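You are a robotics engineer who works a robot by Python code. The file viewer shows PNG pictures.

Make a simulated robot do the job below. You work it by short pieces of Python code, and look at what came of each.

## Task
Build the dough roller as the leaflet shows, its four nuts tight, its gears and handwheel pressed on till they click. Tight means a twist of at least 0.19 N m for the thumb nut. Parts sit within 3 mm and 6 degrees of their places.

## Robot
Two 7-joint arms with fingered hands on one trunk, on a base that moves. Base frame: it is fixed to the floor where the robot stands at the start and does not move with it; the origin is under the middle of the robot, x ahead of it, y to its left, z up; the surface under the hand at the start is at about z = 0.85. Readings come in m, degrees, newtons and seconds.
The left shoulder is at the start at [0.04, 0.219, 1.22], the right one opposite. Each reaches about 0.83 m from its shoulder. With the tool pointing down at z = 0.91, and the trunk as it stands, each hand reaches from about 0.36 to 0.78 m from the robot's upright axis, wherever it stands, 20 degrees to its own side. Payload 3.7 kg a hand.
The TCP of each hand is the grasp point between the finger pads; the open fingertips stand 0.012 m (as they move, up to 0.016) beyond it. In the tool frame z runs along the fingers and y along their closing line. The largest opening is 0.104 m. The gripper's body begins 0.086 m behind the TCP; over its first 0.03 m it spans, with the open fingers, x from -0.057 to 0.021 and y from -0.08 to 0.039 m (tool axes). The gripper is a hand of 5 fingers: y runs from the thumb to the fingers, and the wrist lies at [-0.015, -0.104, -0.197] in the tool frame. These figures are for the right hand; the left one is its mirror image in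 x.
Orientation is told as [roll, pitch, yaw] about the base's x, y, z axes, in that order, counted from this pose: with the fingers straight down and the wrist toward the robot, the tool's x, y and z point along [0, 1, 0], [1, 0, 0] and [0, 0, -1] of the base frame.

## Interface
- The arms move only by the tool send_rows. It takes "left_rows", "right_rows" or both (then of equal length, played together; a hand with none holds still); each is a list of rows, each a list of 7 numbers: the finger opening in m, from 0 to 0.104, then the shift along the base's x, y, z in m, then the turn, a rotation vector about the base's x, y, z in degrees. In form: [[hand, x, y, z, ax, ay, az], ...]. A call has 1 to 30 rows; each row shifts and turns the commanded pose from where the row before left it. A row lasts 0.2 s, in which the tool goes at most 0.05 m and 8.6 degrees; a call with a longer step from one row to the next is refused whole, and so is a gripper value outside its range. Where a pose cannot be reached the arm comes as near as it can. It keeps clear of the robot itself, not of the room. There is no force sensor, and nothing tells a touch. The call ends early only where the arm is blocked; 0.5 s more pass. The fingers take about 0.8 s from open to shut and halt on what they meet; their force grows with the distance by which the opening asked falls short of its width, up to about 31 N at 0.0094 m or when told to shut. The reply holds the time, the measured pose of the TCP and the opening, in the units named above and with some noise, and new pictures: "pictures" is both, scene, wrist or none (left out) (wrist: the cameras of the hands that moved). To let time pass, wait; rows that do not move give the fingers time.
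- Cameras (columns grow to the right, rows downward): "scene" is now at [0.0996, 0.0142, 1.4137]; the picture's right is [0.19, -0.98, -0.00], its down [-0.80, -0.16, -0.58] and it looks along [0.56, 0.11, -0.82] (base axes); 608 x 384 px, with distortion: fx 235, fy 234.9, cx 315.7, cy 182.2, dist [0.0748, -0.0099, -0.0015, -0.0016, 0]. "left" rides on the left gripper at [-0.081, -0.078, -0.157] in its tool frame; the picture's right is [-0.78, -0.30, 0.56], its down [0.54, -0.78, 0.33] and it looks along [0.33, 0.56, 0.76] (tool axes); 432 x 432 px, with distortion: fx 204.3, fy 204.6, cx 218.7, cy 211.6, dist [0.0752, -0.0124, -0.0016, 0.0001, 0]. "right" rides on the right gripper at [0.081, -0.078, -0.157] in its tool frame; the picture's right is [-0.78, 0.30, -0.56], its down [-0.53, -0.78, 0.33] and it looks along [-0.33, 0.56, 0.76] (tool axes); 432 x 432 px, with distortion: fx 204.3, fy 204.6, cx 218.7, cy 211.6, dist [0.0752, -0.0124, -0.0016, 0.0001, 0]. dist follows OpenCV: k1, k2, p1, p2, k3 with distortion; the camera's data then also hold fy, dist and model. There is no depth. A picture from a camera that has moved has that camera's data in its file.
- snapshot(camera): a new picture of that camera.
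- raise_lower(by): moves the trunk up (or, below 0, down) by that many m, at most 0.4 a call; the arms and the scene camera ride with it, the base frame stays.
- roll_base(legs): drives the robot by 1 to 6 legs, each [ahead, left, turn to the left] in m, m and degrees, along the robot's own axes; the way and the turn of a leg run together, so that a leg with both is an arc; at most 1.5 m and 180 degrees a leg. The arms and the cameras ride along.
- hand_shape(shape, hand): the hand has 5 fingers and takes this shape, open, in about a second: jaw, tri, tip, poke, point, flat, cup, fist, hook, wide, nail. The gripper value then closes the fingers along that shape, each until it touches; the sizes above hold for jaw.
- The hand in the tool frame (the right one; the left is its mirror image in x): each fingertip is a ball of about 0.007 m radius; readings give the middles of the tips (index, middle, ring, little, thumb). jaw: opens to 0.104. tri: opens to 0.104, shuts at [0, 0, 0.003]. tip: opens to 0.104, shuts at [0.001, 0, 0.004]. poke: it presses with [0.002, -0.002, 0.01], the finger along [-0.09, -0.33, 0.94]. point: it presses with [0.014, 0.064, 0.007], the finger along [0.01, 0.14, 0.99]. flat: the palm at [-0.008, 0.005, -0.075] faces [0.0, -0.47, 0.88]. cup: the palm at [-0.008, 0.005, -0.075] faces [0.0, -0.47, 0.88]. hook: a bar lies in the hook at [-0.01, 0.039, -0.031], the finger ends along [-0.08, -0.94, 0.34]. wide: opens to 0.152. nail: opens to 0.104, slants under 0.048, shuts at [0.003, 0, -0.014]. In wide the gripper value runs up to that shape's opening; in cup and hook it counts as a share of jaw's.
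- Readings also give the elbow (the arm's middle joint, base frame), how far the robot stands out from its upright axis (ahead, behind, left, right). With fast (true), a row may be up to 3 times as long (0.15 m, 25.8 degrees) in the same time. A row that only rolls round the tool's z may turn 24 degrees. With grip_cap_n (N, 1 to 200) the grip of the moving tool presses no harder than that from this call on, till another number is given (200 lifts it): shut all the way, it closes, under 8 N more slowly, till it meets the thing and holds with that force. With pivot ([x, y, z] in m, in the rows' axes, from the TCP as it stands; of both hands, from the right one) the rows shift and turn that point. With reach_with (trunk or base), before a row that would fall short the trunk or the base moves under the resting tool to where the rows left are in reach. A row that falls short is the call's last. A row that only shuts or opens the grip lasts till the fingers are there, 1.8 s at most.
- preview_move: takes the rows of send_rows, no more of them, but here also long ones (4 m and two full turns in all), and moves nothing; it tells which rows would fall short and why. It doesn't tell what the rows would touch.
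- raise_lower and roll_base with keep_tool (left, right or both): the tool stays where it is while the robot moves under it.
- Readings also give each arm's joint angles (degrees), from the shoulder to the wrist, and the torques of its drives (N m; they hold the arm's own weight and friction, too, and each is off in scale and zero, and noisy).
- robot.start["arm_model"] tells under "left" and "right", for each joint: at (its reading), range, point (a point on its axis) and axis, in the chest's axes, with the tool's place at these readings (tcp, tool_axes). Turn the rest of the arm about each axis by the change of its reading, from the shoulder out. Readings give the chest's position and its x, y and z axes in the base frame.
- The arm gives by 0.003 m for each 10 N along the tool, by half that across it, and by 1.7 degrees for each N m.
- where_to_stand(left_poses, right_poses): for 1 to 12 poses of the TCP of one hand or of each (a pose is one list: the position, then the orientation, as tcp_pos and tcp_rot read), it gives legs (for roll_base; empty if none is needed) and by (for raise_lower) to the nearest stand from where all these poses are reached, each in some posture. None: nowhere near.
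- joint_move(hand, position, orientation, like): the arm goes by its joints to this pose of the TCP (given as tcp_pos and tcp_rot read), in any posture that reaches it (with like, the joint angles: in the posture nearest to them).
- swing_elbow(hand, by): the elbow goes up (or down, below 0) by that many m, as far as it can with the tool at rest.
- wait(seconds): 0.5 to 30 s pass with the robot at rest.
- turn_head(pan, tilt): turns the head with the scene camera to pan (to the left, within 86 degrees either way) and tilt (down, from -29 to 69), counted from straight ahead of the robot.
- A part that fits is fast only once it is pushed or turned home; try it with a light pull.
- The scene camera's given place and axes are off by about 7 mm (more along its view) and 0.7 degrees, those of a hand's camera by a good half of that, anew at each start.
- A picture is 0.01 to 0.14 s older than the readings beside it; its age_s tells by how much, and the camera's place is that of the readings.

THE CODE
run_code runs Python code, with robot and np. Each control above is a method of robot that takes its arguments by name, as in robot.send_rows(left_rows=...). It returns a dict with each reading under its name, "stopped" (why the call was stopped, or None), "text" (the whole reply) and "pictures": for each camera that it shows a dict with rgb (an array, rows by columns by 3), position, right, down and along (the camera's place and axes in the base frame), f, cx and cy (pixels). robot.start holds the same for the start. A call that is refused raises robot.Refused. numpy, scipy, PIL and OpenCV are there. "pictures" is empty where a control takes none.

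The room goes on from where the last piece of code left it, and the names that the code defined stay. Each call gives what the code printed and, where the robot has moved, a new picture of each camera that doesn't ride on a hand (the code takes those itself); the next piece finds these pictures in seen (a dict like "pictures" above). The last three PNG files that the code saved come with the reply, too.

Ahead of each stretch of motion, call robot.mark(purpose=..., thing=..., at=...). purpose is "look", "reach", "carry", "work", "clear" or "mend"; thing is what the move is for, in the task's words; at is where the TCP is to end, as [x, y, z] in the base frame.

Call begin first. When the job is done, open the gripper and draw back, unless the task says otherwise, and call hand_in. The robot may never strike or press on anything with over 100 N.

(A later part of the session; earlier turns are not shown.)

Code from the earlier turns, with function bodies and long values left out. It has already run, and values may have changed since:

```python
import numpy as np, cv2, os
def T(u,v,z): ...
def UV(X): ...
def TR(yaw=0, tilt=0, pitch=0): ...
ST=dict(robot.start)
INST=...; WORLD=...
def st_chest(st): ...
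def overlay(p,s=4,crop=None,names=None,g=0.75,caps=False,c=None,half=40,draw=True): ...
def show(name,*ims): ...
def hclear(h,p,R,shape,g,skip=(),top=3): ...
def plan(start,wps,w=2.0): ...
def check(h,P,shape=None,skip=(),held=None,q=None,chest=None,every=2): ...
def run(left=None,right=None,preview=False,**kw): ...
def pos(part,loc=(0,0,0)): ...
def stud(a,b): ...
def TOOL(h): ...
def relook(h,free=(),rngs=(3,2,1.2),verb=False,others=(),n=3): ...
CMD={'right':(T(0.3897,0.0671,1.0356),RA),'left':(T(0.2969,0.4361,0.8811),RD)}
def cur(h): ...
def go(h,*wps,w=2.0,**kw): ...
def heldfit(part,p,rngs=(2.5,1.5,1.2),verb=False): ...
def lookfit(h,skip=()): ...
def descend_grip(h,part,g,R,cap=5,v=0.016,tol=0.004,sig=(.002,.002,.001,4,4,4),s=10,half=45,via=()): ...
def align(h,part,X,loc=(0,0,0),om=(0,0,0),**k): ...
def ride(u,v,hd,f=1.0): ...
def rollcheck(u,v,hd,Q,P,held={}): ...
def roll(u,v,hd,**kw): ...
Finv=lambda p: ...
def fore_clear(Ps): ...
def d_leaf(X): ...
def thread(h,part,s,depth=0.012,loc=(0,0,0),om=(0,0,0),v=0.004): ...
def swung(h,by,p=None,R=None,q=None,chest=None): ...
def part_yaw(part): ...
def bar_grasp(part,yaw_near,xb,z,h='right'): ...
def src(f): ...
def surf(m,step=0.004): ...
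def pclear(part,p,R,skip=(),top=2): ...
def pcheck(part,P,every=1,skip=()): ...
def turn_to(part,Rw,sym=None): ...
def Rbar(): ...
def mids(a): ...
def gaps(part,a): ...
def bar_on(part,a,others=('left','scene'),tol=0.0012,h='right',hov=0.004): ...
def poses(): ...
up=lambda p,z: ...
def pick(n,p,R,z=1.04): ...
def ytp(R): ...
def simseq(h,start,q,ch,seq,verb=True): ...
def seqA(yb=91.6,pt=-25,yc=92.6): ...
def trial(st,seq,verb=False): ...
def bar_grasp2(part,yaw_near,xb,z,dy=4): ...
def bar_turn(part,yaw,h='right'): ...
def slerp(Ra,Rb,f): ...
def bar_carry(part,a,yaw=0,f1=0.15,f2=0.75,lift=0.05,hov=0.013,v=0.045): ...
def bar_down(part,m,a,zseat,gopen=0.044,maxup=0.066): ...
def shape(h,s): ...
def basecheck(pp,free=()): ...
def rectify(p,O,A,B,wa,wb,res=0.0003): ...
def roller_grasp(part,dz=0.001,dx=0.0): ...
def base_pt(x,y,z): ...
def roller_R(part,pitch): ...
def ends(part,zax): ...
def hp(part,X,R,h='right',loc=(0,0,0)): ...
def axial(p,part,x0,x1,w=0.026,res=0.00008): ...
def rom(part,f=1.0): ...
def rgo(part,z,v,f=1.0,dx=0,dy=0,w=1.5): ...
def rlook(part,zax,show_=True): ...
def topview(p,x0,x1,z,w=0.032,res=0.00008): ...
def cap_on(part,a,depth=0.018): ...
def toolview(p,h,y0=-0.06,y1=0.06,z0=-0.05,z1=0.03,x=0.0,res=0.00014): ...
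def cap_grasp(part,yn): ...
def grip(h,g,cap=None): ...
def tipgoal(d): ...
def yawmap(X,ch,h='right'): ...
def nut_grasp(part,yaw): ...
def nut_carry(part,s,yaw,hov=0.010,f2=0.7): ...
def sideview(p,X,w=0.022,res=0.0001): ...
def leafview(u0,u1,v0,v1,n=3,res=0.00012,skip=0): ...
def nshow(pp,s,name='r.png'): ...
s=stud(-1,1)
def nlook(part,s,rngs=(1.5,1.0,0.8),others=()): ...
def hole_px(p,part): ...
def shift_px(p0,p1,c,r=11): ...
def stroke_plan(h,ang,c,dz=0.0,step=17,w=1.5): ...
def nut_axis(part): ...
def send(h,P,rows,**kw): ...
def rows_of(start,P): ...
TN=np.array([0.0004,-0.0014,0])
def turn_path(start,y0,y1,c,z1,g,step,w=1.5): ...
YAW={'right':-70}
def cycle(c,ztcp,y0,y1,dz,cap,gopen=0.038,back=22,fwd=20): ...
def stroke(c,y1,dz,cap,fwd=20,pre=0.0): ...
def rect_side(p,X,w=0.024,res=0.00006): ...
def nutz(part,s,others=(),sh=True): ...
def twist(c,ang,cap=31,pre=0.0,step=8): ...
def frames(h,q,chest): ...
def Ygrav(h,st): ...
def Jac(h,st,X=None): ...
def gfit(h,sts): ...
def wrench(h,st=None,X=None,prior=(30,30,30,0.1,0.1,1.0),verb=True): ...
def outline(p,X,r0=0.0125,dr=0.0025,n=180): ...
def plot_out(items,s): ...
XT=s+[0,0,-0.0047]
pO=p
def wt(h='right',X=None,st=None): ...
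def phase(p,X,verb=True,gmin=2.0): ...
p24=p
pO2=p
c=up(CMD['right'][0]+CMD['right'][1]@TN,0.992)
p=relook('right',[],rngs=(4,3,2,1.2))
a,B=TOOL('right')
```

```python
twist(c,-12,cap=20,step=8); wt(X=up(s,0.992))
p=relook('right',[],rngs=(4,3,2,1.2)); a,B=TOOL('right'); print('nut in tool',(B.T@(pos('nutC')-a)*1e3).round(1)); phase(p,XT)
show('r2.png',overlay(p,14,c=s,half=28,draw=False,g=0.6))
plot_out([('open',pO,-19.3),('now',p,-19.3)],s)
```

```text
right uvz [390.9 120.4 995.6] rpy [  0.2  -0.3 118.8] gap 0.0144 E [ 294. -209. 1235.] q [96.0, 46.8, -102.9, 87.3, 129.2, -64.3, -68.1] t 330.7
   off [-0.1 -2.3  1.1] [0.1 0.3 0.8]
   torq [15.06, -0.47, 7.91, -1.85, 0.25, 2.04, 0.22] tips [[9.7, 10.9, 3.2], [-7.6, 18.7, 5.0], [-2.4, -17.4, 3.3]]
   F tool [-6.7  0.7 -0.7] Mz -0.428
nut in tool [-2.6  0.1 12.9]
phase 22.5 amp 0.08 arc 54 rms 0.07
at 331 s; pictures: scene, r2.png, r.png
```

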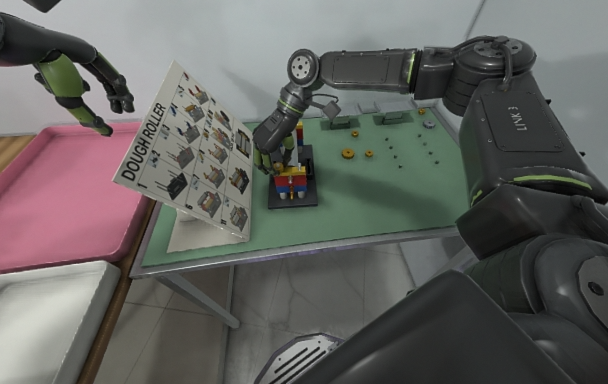

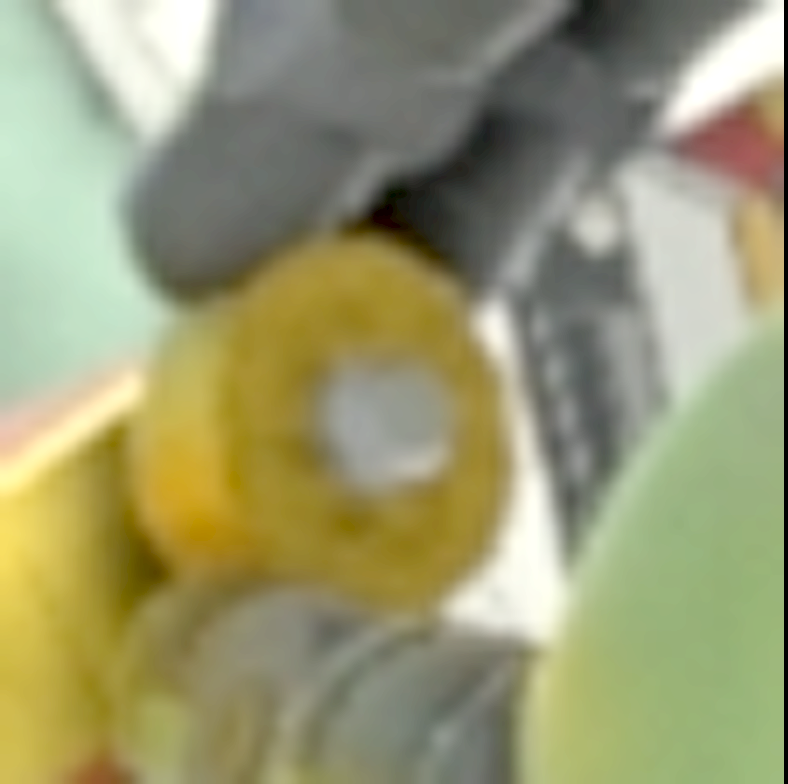

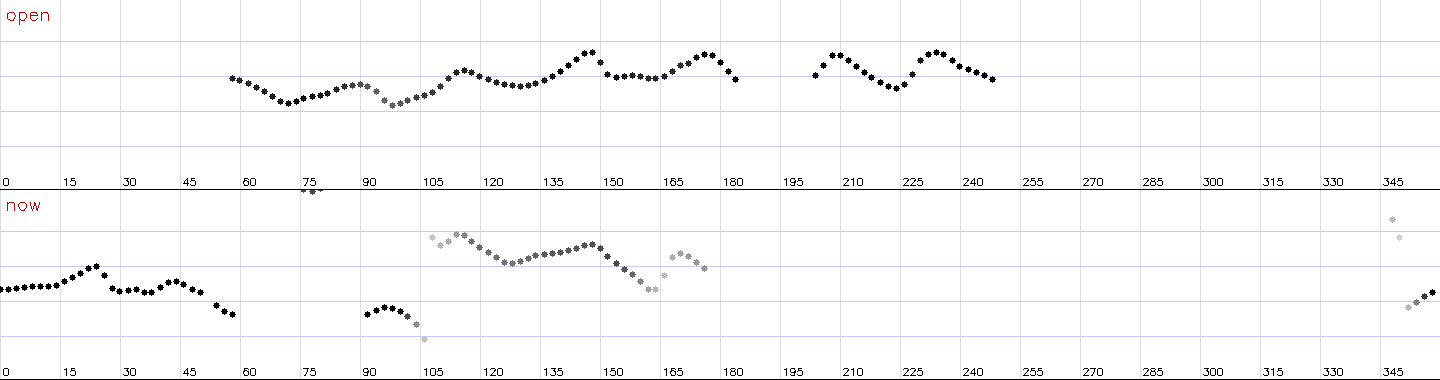

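```python
robot.mark(purpose='clear',thing='thumb nut',at=[float(x) for x in up(c,1.04)])
grip('right',0.036)
print(YAW)
s2=stud(-1,-1)
for yaw in (60,90,120,150,180):
    g,R=nut_grasp('nutA',yaw)
    print(yaw,hclear('right',g,R,'tri',0.040,skip=('nutA','mat')))
    simseq('right',(CMD['right'][0],ytp(CMD['right'][1])),ST['right_joint angles'],st_chest(ST),[('lift',up(c,1.04),(YAW['right'],0,0)),('over',g+[0,0,0.1],(yaw,0,0)),('g',g,(yaw,0,0)),('up',g+[0,0,0.1],(yaw,0,0)),('stud',s2+[0,0,0.02],(205,0,0)),('on',s2+[0,0,-0.004],(205,0,0)),('turn',s2+[0,0,-0.004],(60,0,0)),('turn',s2+[0,0,-0.004],(-75,0,0))])
```

```text
right uvz [391.6 121.3 995.7] rpy [  0.    0.  118.2] gap 0.0377 E [ 294. -210. 1234.] q [96.3, 46.8, -102.9, 87.3, 128.9, -63.9, -67.4] t 332.0
   tips [[0.0074, 0.025, 0.0037], [-0.0088, 0.0259, 0.004], [-0.0248, -0.0079, -0.0547], [-0.0362, -0.0083, -0.062], [0.0009, -0.0266, 0.0032]]
{'right': 118}
60 [(3.6, 'table', 'mid2'), (10.7, 'gearG', 'ix2'), (61.8, 'nutB', 'mid1')]
lift     E [ 292. -209. 1252.] q [ 100.   47. -102.   87.  131.  -68.  -65.] clr [305. 243. 289. 321. 194.] j5 33 
over     E [ 210. -329. 1220.] q [  96.   74. -108.   69.  127.  -55.  -56.] clr [349. 123. 250. 267. 200.] j5 35 
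g        E [ 228. -310. 1188.] q [  81.   69. -108.   62.  138.  -45.  -70.] clr [468. 130. 250. 167. 286.] j5 26 
up       E [ 210. -328. 1221.] q [  97.   74. -110.   69.  127.  -55.  -56.] clr [468. 124. 250. 217. 300.] j5 32 
stud     E [ 315. -115. 1250.] q [  98.   29. -104.   69.  122. -113. -142.] clr [216. 135. 201. 272. 162.] j6 2 
on       E [ 316. -114. 1238.] q [  96.   29. -105.   69.  121. -111. -143.] clr [204. 338. 266. 293. 156.] j6 4 
turn     E [ 241. -290. 1269.] q [ 114.   63. -123.  116.   84.  -39.   18.] clr [225. 162. 249. 293. 156.] j6 8 
turn     E [ 312. -115. 1269.] q [ 102.   29. -110.   97.   88. -110.  161.] clr [171. 166. 396. 293. 151.] j6 5 
90 [(3.6, 'table', 'mid2'), (10.1, 'gearG', 'mid2'), (60.9, 'nutB', 'lit1')]
lift     E [ 292. -209. 1252.] q [ 100.   47. -102.   87.  131.  -68.  -65.] clr [305. 243. 289. 321. 194.] j5 33 
over     E [ 256. -279. 1211.] q [  90.   62. -103.   46.  137.  -80.  -91.] clr [345. 163. 197. 267. 201.] j5 27 
g        E [ 269. -252. 1162.] q [  76.   55. -102.   35.  144.  -75. -103.] clr [461. 182. 197. 167. 284.] j5 20 
up       E [ 256. -279. 1212.] q [  91.   62. -104.   46.  137.  -80.  -92.] clr [467. 173. 197. 217. 298.] j5 24 
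stud     E [ 315. -115. 1248.] q [  98.   29. -103.   69.  122. -114. -141.] clr [216. 185. 183. 273. 160.] j6 1 
on       E [ 316. -114. 1237.] q [  95.   29. -104.   69.  120. -111. -142.] clr [204. 338. 266. 293. 155.] j6 4 
turn     E [ 241. -291. 1265.] q [ 112.   63. -121.  116.   83.  -40.   18.] clr [225. 161. 249. 293. 156.] j6 8 
turn     E [ 313. -116. 1264.] q [ 101.   29. -109.   97.   87. -111.  161.] clr [171. 165. 396. 293. 151.] j6 4 
120 [(3.6, 'table', 'mid2'), (16.4, 'gearG', 'mid2'), (64.8, 'nutB', 'lit1')]
lift     E [ 292. -209. 1252.] q [ 100.   47. -102.   87.  131.  -68.  -65.] clr [305. 243. 289. 321. 194.] j5 33 
over     E [ 307. -170. 1190.] q [  86.   40. -103.    6.  134. -109. -129.] clr [340. 197. 155. 268. 201.] j4 4 IK 7 0
g        E [ 299. -168. 1141.] q [  75.   39. -101.    6.  138. -101. -133.] clr [411. 221. 162. 175. 225.] j4 4 IK 22 1
up       E [ 307. -170. 1190.] q [  86.   40. -105.    6.  136. -109. -129.] clr [429. 219. 155. 219. 253.] j4 4 IK 15 1
stud     E [ 279.   55. 1173.] q [  86.   -4. -147.    2.  148. -115. -172.] clr [143. 274. 136. 253. 105.] j3 0 IK 124 8
on       E [ 278.   55. 1162.] q [  84.   -4. -147.    2.  148. -115. -172.] clr [133. 362. 199. 236. 100.] j3 0 IK 113 7
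turn     E [ 213. -200. 1005.] q [  34.   37.  -52.    2.  164. -115. -172.] clr [179. 144. 143. -47.  82.] j3 0 IK 269 80
turn     E [ 263.   87. 1202.] q [ 85. -15.  46.   2.  97. 115. -74.] clr [ 70. 171. 191. -54. 140.] j4 0 IK 344 88
150 [(3.6, 'table', 'mid2'), (31.5, 'gearG', 'mid2'), (71.5, 'nutB', 'thb2')]
lift     E [ 292. -209. 1252.] q [ 100.   47. -102.   87.  131.  -68.  -65.] clr [305. 243. 289. 321. 194.] j5 33 
over     E [ 312. -138. 1180.] q [  86.   33. -136.    2.  153. -115. -158.] clr [335. 222. 143. 261. 192.] j4 0 IK 18 5
g        E [ 304. -137. 1136.] q [  77.   32. -135.    2.  157. -111. -160.] clr [386. 270. 149. 184. 194.] j4 0 IK 46 3
up       E [ 312. -138. 1175.] q [  85.   33. -138.    2.  157. -115. -158.] clr [404. 269. 145. 211. 219.] j6 0 IK 38 4
stud     E [ 279.   55. 1173.] q [  86.   -4. -147.    2.  148. -115. -172.] clr [143. 330. 136. 252. 103.] j3 0 IK 124 8
on       E [ 278.   55. 1162.] q [  84.   -4. -147.    2.  148. -115. -172.] clr [133. 362. 199. 236. 100.] j3 0 IK 113 7
turn     E [ 213. -200. 1005.] q [  34.   37.  -52.    2.  164. -115. -172.] clr [179. 144. 143. -47.  82.] j3 0 IK 269 80
turn     E [ 263.   87. 1202.] q [ 85. -15.  46.   2.  97. 115. -74.] clr [ 70. 171. 191. -54. 140.] j5 0 IK 344 88
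180 [(3.6, 'table', 'mid2'), (39.2, 'gearG', 'ring1'), (63.5, 'nutB', 'thb2')]
lift     E [ 292. -209. 1252.] q [ 100.   47. -102.   87.  131.  -68.  -65.] clr [305. 243. 289. 321. 194.] j5 33 
over     E [ 309. -164. 1211.] q [  91.   38. -113.   25.  114. -115. -172.] clr [330. 237. 136. 273. 184.] j3 0 IK 23 3
g        E [ 301. -162. 1144.] q [  73.   37.  -75.   21.   84. -112. -172.] clr [397. 290. 146. 184. 180.] j6 0 IK 34 5
up       E [ 309. -164. 1211.] q [  91.   38. -113.   25.  114. -115. -172.] clr [407. 288. 143. 226. 189.] j6 0 IK 26 4
stud     E [ 310. -104. 1284.] q [ 106.   27. -119.   69.  131. -107. -147.] clr [216. 298. 144. 277. 152.] j6 0 IK 3 0
on       E [ 312. -102. 1272.] q [ 103.   27. -120.   69.  130. -105. -147.] clr [204. 350. 266. 293. 158.] j6 10 
turn     E [ 240. -263. 1331.] q [ 131.   54. -147.  116.   90.  -25.   19.] clr [225. 189. 249. 293. 156.] j3 0 
turn     E [ 299.  -92. 1323.] q [ 114.   24. -127.   97.   98.  -97.  161.] clr [171. 193. 396. 293. 151.] j3 1
at 332 s; pictures: scene
```

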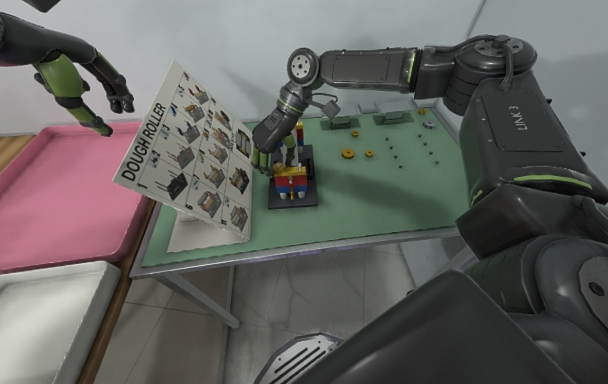

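```python
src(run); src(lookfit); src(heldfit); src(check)
g,R=nut_grasp('nutA',80); p0,R0=CMD['right']
robot.mark(purpose='reach',thing='thumb nut',at=[float(x) for x in g])
P=plan(cur('right'),[dict(p=p0+[0,0,0.022],v=0.02),dict(p=up(p0+(g-p0)*0.06,1.045),v=0.035,g=0.040),dict(p=up(p0+(g-p0)*0.55,1.035),R=TR(95),v=0.048,a=8),dict(p=up(p0+(g-p0)*0.92,0.96),R=TR(82),v=0.045,a=8),dict(p=g+[0,0,0.035],R=R,v=0.03)],w=2.2)
print(len(P),[x[2] for x in P]); check('right',P,skip=('nutA','mat'))
```

```text
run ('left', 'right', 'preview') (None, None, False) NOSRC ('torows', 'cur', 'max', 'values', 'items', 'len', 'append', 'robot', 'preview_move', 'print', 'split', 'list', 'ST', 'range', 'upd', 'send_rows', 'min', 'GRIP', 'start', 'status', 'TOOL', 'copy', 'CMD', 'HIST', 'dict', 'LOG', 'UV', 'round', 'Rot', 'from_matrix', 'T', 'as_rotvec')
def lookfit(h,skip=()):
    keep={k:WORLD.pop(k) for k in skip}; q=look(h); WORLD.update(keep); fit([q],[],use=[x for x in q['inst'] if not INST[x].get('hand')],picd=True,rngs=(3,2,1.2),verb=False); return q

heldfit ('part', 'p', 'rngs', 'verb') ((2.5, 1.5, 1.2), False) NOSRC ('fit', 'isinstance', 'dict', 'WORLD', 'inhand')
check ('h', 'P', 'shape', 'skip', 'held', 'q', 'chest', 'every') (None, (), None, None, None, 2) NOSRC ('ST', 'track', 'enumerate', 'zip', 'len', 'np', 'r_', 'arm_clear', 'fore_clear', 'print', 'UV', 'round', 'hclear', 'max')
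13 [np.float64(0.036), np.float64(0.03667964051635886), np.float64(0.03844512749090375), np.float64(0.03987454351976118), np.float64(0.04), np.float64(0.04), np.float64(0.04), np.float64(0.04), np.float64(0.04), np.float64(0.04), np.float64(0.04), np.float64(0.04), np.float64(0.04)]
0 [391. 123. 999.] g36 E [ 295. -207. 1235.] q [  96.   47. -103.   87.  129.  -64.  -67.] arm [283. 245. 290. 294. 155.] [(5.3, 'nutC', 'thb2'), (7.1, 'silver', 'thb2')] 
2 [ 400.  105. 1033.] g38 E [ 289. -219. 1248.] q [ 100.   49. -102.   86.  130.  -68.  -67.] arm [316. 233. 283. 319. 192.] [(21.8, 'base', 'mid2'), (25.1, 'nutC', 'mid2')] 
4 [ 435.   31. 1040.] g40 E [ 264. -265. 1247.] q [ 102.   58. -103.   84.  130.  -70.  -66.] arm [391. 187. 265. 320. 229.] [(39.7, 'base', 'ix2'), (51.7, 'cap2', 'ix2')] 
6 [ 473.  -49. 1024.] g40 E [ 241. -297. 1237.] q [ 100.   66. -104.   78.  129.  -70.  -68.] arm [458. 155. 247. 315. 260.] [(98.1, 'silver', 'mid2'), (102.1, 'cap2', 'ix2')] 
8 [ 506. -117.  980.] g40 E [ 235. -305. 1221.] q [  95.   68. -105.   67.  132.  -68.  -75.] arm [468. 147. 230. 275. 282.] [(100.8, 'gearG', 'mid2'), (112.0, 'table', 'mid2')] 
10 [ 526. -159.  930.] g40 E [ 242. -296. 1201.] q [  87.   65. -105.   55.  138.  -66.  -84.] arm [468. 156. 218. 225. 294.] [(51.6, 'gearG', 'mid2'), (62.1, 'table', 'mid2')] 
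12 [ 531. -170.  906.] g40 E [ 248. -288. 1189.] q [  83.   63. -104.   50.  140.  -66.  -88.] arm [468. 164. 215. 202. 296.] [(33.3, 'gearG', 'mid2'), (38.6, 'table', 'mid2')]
at 332 s; pictures: none, as the robot has not moved
```

```python
run(right=P,grip_cap_n=6)
p=relook('right',['nutA','gearG','nutB'],rngs=(4,3,2,1.2),verb=True)
g,R=nut_grasp('nutA',80); a,B=TOOL('right'); print('goal in tool',(B.T@(g-a)*1e3).round(1))
show('r.png',overlay(p,2.2),overlay(p,10,c=pos('nutA'),half=45))
```

```text
right uvz [ 531.  -166.6  907.8] rpy [ 0.1 -0.2 80.2] gap 0.0386 E [ 245. -293. 1193.] q [84.1, 64.4, -105.4, 52.4, 140.4, -64.9, -87.1] t 335.7
   off [-0.3  3.   1.4] [0.2 0.1 0.2]
nutA uvz [ 531.2 -172.3  856.8] rpy [ 0. -0. -0.] sd [0.26 0.22 0.  ] [0. 0. 0.] n 56 mad 0.21
gearG uvz [551.3 -98.8 856.8] rpy [0. 0. 0.] sd [10. 10.  0.] [0. 0. 0.] n 0 mad 0.00
nutB uvz [ 650.5 -148.6  856.8] rpy [0. 0. 0.] sd [10. 10.  0.] [0. 0. 0.] n 0 mad 0.00
goal in tool [-0.4 -2.7 35.3]
at 336 s; pictures: scene, r.png
```

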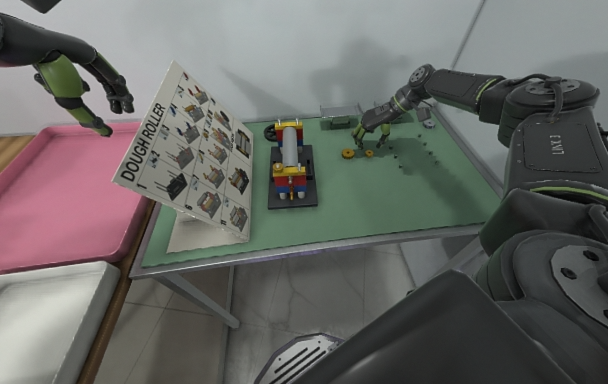

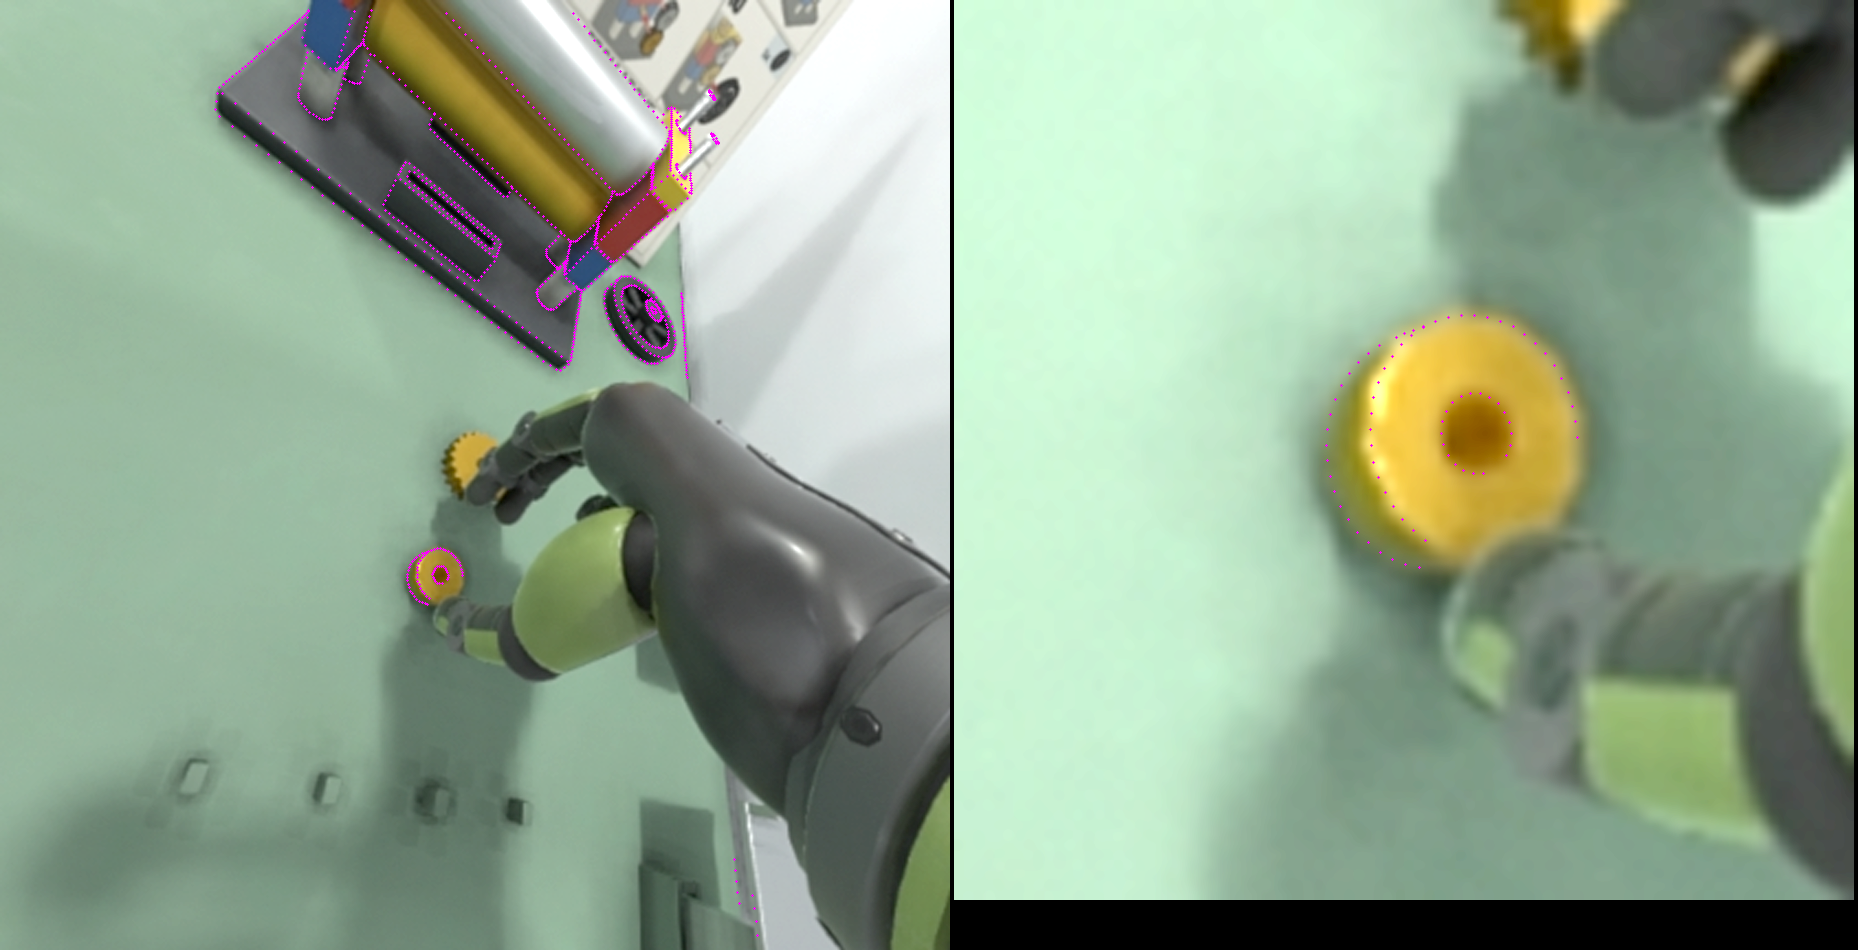

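```python
for nm,(u,v) in dict(gearG=(0.545,-0.103),nutB=(0.638,-0.1505)).items():
    I=INST[nm]; I['t']=T(u,v,I['t'][2]); I['t0']=I['t'].copy(); print(nm,UV(pos(nm))*1e3)
for nm in ('nutD','gearS','wheel','tray1','tray2'):
    I=INST[nm]; I['t0']=I['t'].copy(); I['R0']=I['R'].copy()
g,R=nut_grasp('nutA',80)
q=descend_grip('right','nutA',g,R,cap=6,v=0.014)
```

```text
gearG [ 545.     -103.      856.7664]
nutB [ 638.     -150.5     856.7664]
right uvz [ 531.7 -170.8  872.3] rpy [ 0.1 -0.3 80.1] gap 0.0386 E [ 250. -283. 1173.] q [77.6, 61.8, -103.2, 47.1, 143.2, -64.0, -92.0] t 337.0
   off [0.4 1.3 1.2] [0.3 0.1 0.1]
goal in tool [0.9 1.6 0.2]
right uvz [ 531.7 -171.1  872.5] rpy [ 0.1 -0.2 80.1] gap 0.0159 E [ 250. -283. 1173.] q [77.7, 61.7, -103.2, 47.0, 143.1, -64.1, -92.0] t 338.3
   tips [[0.0092, 0.0144, 0.0042], [-0.0093, 0.0158, 0.0036], [-0.0245, -0.0074, -0.0561], [-0.0362, -0.0083, -0.062], [-0.0004, -0.0194, 0.004]]
nutA in tool [ 0.79 -0.58 15.04] z axis [-0.  0. -1.] x axis [-0.986  0.169  0.   ]
nutA in tool [ 0.13 -0.15 14.65] z axis [ 0.056 -0.009 -0.998] x axis [-0.984  0.169 -0.057]
at 338 s; pictures: scene, r.png
```

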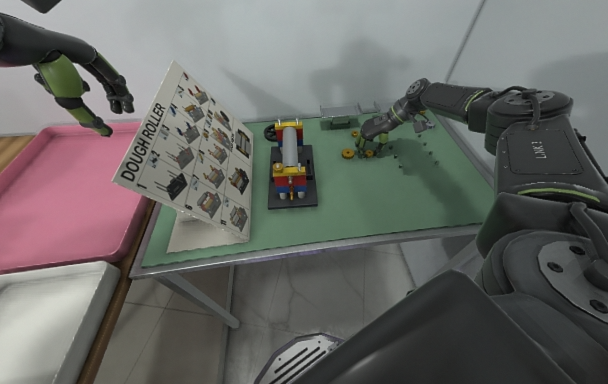

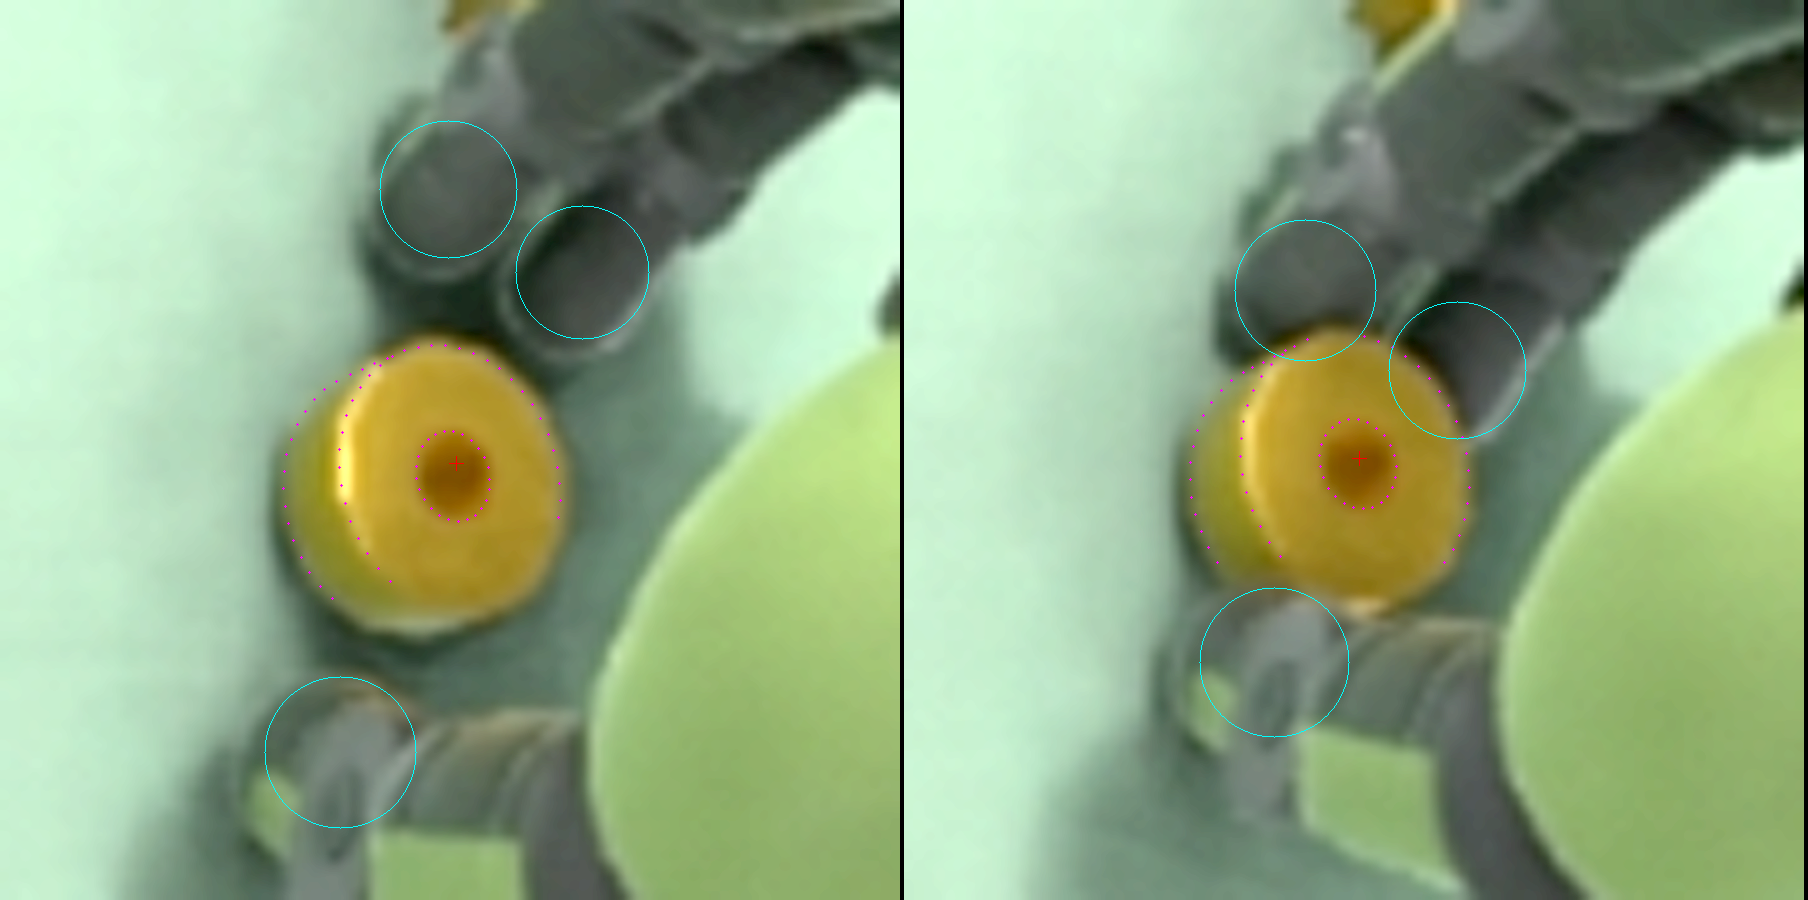

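```python
def flat(part,sg=1.2):
    I=INST[WORLD[part]]; I['R']=I['R0'].copy(); I['sig'][3:5]=np.radians(sg)
flat('nutA'); heldfit('nutA',q,(2,1.2))
s=stud(-1,-1)
X,R,P=nut_carry('nutA',s,200)
robot.mark(purpose='carry',thing='thumb nut',at=[float(x) for x in X-[0,0,0.025]])
check('right',P,held='nutA',skip=('mat',),every=3)
run(right=P); YAW['right']=200
p=nlook('nutA',s); show('r.png',overlay(p,2.2),overlay(p,14,c=s,half=32))
```

```text
nutA in tool [ 0.62 -0.28 14.48] z axis [ 0.016 -0.007 -1.   ] x axis [-0.986  0.167 -0.017]
Traceback (most recent call last):
  File "code182", line 7, in <module>
    check('right',P,held='nutA',skip=('mat',),every=3)
    ~~~~~^^^^^^^^^^^^^^^^^^^^^^^^^^^^^^^^^^^^^^^^^^^^^
numpy._core._exceptions._UFuncNoLoopError: ufunc 'less' did not contain a loop with signature matching types (<class 'numpy.dtypes.Float64DType'>, <class 'numpy.dtypes.StrDType'>) -> None
at 338 s; pictures: none, as the robot has not moved
```

```python
check('right',P,skip=('mat','nutA'),every=3); pcheck('nutA',P)
run(right=P); YAW['right']=200
p=nlook('nutA',s); show('r.png',overlay(p,2.2),overlay(p,14,c=s,half=32))
```

```text
0 [ 531. -172.  873.] g0 E [ 253. -283. 1174.] q [  78.   61. -103.   47.  143.  -64.  -92.] arm [469. 169. 215. 169. 290.] [(5.6, 'table', 'mid2'), (27.0, 'gearG', 'mid2')] 
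3 [ 528. -166.  919.] g0 E [ 248. -293. 1195.] q [  85.   64. -104.   52.  139.  -68.  -88.] arm [470. 159. 213. 214. 297.] [(51.2, 'table', 'mid2'), (53.0, 'gearG', 'mid2')] 
6 [ 501. -121.  956.] g0 E [ 261. -277. 1209.] q [  90.   60. -104.   55.  135.  -81.  -97.] arm [470. 175. 200. 252. 262.] [(78.8, 'gearG', 'mid2'), (88.6, 'table', 'mid2')] 
9 [473. -73. 990.] g0 E [ 278. -249. 1223.] q [  94.   55. -103.   59.  133.  -92. -106.] arm [434. 203. 193. 285. 222.] [(108.9, 'cap1', 'lit1'), (112.1, 'cap2', 'mid1')] 
12 [ 444.  -25. 1023.] g0 E [ 295. -213. 1239.] q [  97.   47. -103.   62.  131. -103. -115.] arm [377. 239. 199. 313. 197.] [(79.9, 'base', 'mid1'), (81.6, 'cap2', 'mid2')] 
15 [ 415.   23. 1034.] g0 E [ 308. -169. 1247.] q [  98.   39. -102.   66.  128. -109. -125.] arm [304. 283. 223. 317. 184.] [(41.5, 'base', 'mid2'), (47.4, 'cap2', 'mid2')] 
18 [ 390.   66. 1026.] g0 E [ 316. -126. 1247.] q [  97.   31. -102.   69.  124. -112. -136.] arm [231. 326. 259. 317. 184.] [(14.3, 'base', 'mid2'), (32.5, 'cap2', 'mid2')] 
19 [ 388.   70. 1025.] g0 E [ 316. -122. 1247.] q [  97.   30. -102.   69.  124. -113. -137.] arm [225. 330. 262. 317. 182.] [(14.6, 'base', 'thb2'), (31.8, 'cap2', 'mid2')] 
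part: [(0, 1.9, 'table'), (1, 9.4, 'table'), (2, 27.1, 'table'), (3, 47.6, 'table'), (4, 58.4, 'gearG'), (5, 65.7, 'gearG'), (6, 76.0, 'gearG'), (7, 88.3, 'gearG'), (8, 102.3, 'gearG'), (9, 118.0, 'gearG'), (10, 119.1, 'cap2'), (11, 102.2, 'cap2'), (12, 87.6, 'cap2'), (13, 75.3, 'cap2'), (14, 62.3, 'cap2'), (15, 45.1, 'base'), (16, 28.3, 'base'), (17, 13.4, 'base'), (18, 10.0, 'base'), (19, 9.3, 'base')]
right uvz [ 388.6   71.4 1025.5] rpy [   0.    -0.2 -159.9] gap 0.0161 E [ 314. -123. 1252.] q [98.7, 30.4, -103.8, 70.0, 124.7, -112.1, -136.8] t 343.3
   off [0.9 1.4 0.7] [-0.1  0.2  0.1]
nutA in tool [ 0.53  0.39 14.11] z axis [ 0.005 -0.    -1.   ] x axis [-0.986  0.169 -0.005]
bottom - stud [-0.56  1.32  9.73] top [-0.5   1.27 24.7 ]
   tcp z 1024.9 torq [14.61, -0.6, 4.88, 0.28, 0.45, -0.45, 0.14] tips [[9.4, 15.3, 4.4], [-9.0, 15.0, 4.0], [0.0, -17.6, 3.8]]
at 343 s; pictures: scene, r.png
```

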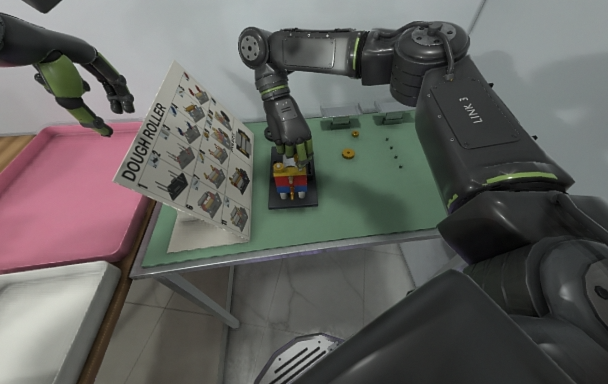

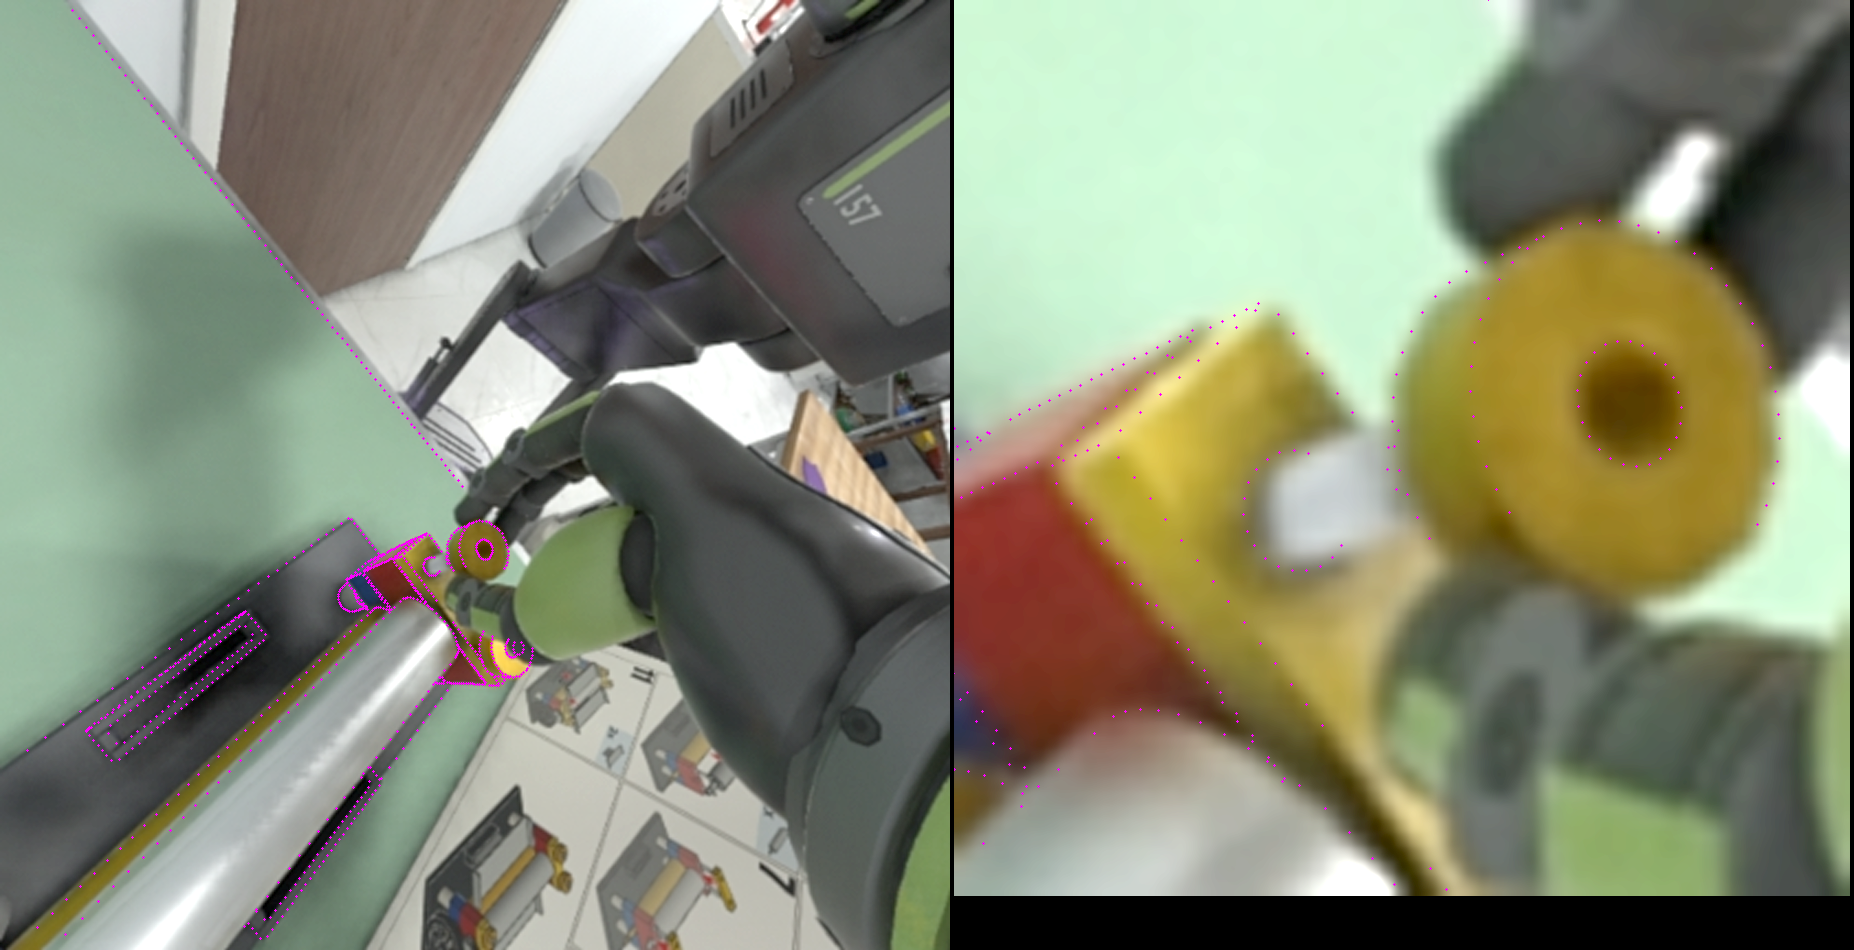

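```python
go('right',align('right','nutA',s+[0,0,0.0015],v=0.005),w=1.5)
p=nlook('nutA',s); show('r.png',overlay(p,14,c=s,half=32))
```

```text
right uvz [ 389.1   68.2 1016.7] rpy [   0.    -0.2 -159.9] gap 0.0148 E [ 317. -125. 1250.] q [97.8, 30.8, -103.9, 70.3, 124.0, -111.4, -137.2] t 344.6
   off [ 0.8 -0.5  0.1] [-0.1  0.2  0.1]
nutA in tool [ 0.81 -0.25 14.22] z axis [ 0.009 -0.002 -1.   ] x axis [-0.986  0.169 -0.01 ]
bottom - stud [ 0.66 -1.07  0.72] top [ 0.79 -1.18 15.68]
   tcp z 1016.0 torq [15.65, -0.74, 5.36, -0.07, 0.47, -0.4, 0.21] tips [[8.8, 14.0, 4.7], [-9.0, 15.0, 4.0], [0.0, -19.1, 4.5]]
at 345 s; pictures: scene, r.png
```

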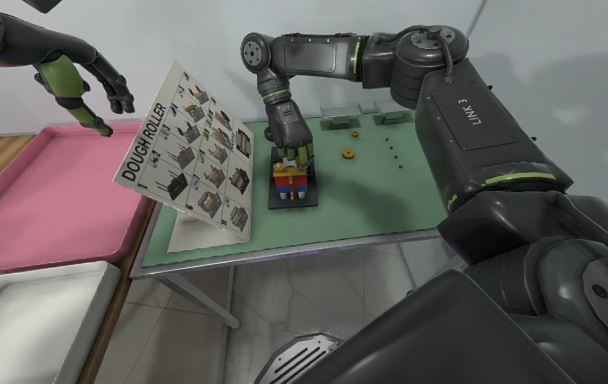

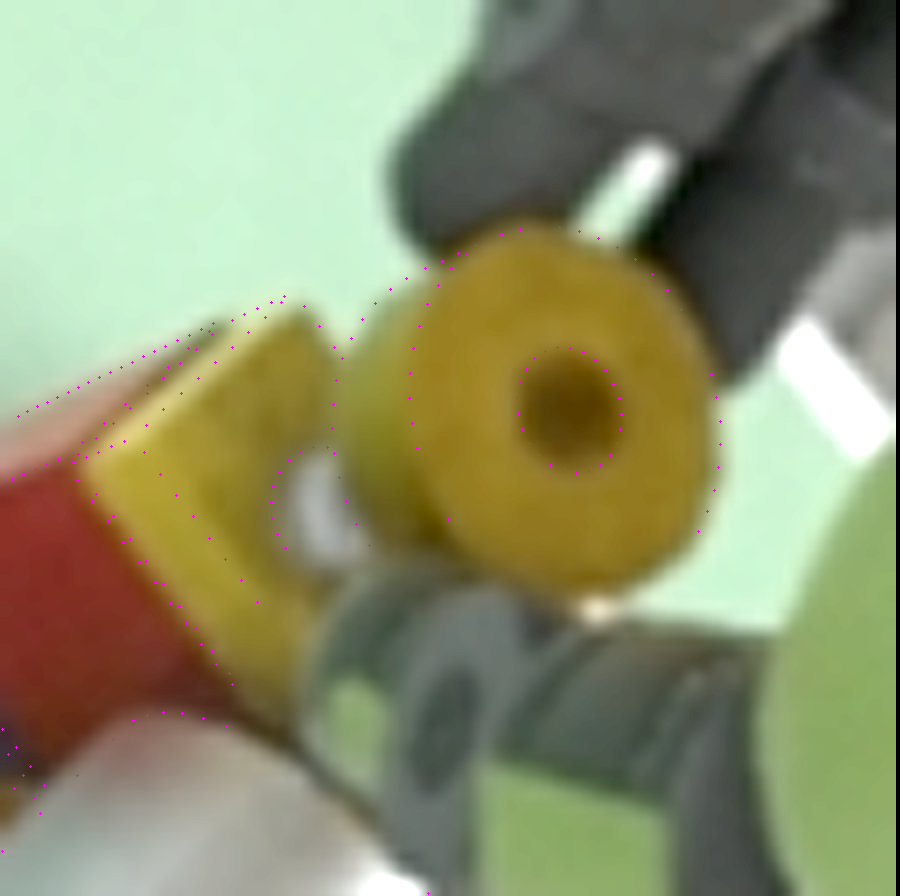

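```python
p0,R0=CMD['right']
go('right',dict(p=p0+T(-0.0003,0.0006,-0.001),v=0.003),dict(p=p0+T(-0.0003,0.0006,-0.007),v=0.003),w=1.2)
p=nlook('nutA',s); wt(X=s); show('r.png',overlay(p,14,c=s,half=32))
```

```text
right uvz [ 389.9   70.4 1009.5] rpy [   0.    -0.3 -159.9] gap 0.0139 E [ 315. -120. 1249.] q [98.4, 30.3, -106.0, 70.0, 124.9, -110.2, -138.0] t 345.6
   off [ 2.   1.1 -0.1] [-0.1  0.3  0.1]
nutA in tool [ 0.88 -0.6  14.02] z axis [ 0.009 -0.004 -1.   ] x axis [-0.986  0.169 -0.01 ]
bottom - stud [ 0.38  0.18 -5.89] top [0.54 0.11 9.07]
   tcp z 1009.2 torq [15.02, -0.69, 5.11, -0.01, 0.25, -0.31, 0.14] tips [[8.8, 14.0, 4.7], [-7.5, 15.8, 3.5], [0.0, -19.1, 4.5]]
   F tool [-0.1 -0.6  0.7] Mz 0.001
at 346 s; pictures: scene, r.png
```

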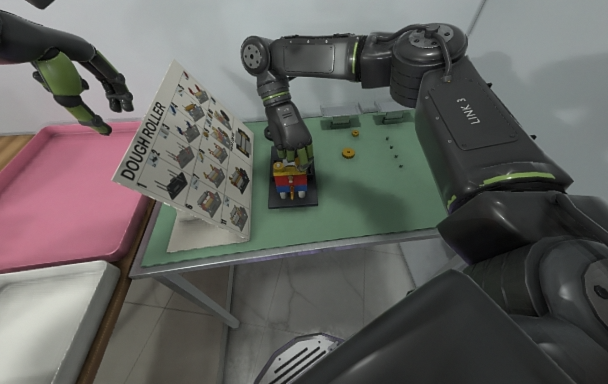

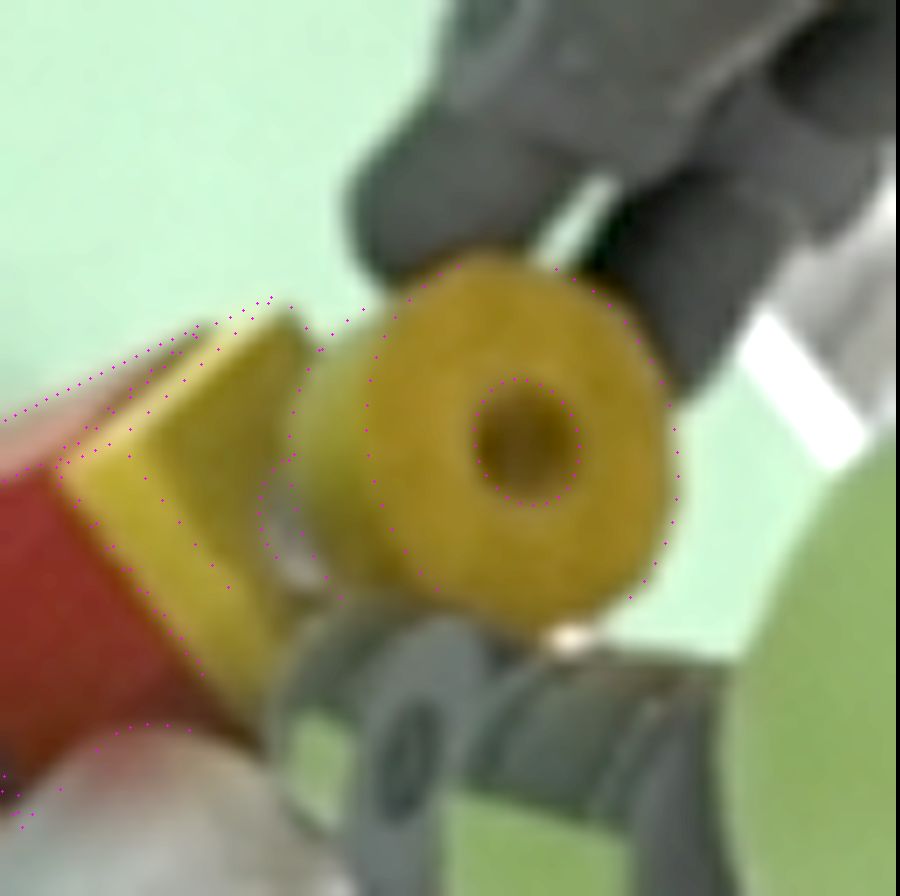

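```python
p0,R0=CMD['right']
go('right',dict(p=up(p0+T(0.0003,0,0),0.9968),v=0.004),w=1.2)
p=nlook('nutA',s); wt(X=s); show('r.png',overlay(p,14,c=s,half=32))
```

```text
right uvz [ 389.8   70.5 1000.7] rpy [   0.    -0.2 -159.9] gap 0.0137 E [ 313. -118. 1239.] q [97.2, 30.2, -105.9, 69.7, 124.1, -109.4, -138.4] t 346.9
   off [1.5 1.2 3.9] [-0.1  0.2  0.1]
nutA in tool [ 0.79 -0.25 13.45] z axis [ 0.006 -0.003 -1.   ] x axis [-0.986  0.169 -0.006]
bottom - stud [  0.02   0.   -15.13] top [ 0.17 -0.04 -0.17]
   tcp z 999.4 torq [13.98, -1.24, 4.57, -1.0, -0.19, 0.2, 0.04] tips [[8.8, 14.0, 4.7], [-7.5, 15.8, 3.5], [-0.1, -17.8, 3.5]]
   F tool [ 0.  -3.   3.7] Mz 0.048
at 347 s; pictures: scene, r.png
```

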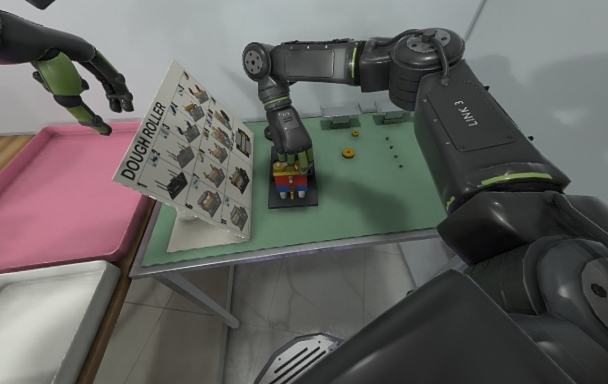

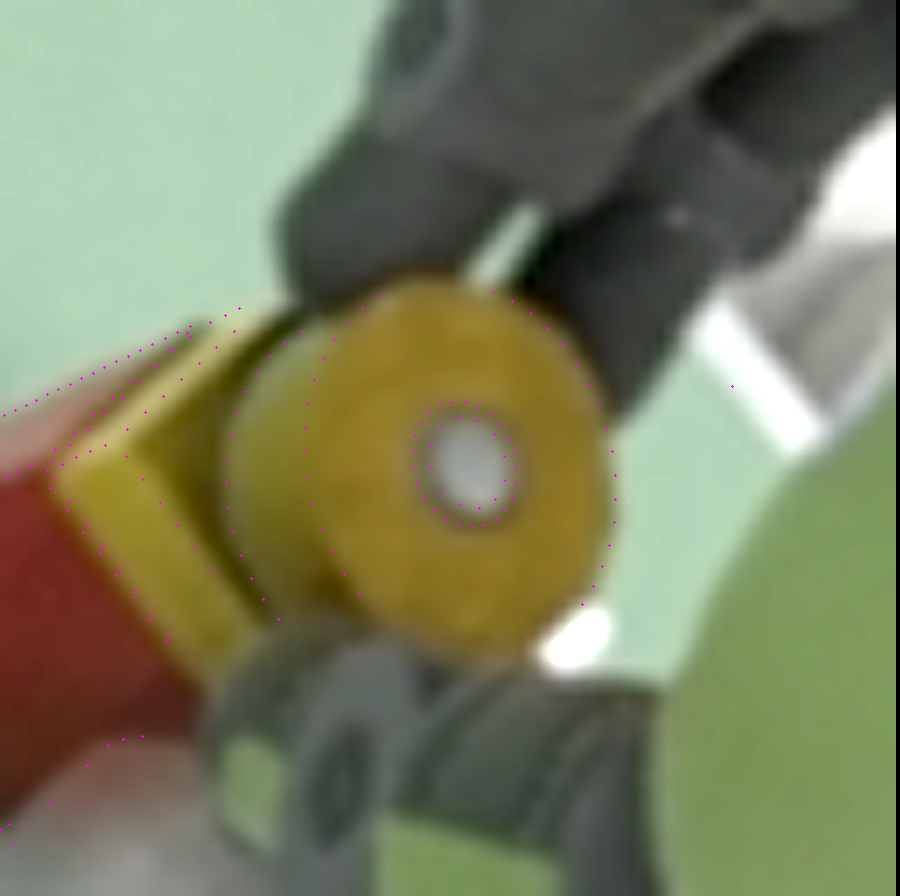

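```python
robot.mark(purpose='work',thing='thumb nut',at=[float(x) for x in up(s,0.996)])
c=up(s+T(-0.0006,-0.0007,0),0.992); print(UV(c)*1e3)
stroke(c,-75,-0.0005,7); wt(X=up(s,0.992))
p=nlook('nutA',s); pe=p
show('r.png',overlay(p,14,c=s,half=32))
```

```text
[388.342   69.1717 992.    ]
right uvz [389.9  69.1 999.2] rpy [ -0.1   0.1 -74.8] gap 0.0161 E [ 307. -109. 1300.] q [109.1, 27.0, -118.5, 98.3, 93.2, -104.0, 161.6] t 350.6
   off [1.6 1.4 2.9] [0.  0.1 0.2]
   torq [12.58, -1.3, 4.43, -0.95, -0.18, -0.86, 0.13] tips [[8.4, 13.8, 3.8], [-8.5, 15.9, 4.4], [-0.9, -19.2, 2.9]]
   F tool [-0.6  0.8  0. ] Mz -0.007
nutA in tool [-0.21 -1.03 13.96] z axis [ 0.002 -0.001 -1.   ] x axis [-0.986  0.169 -0.002]
bottom - stud [ -0.03   0.11 -16.59] top [ 0.02  0.1  -1.62]
   tcp z 998.4 torq [12.58, -1.3, 4.43, -0.95, -0.18, -0.86, 0.13] tips [[8.4, 13.8, 3.8], [-8.5, 15.9, 4.4], [-0.9, -19.2, 2.9]]
at 351 s; pictures: scene, r.png
```

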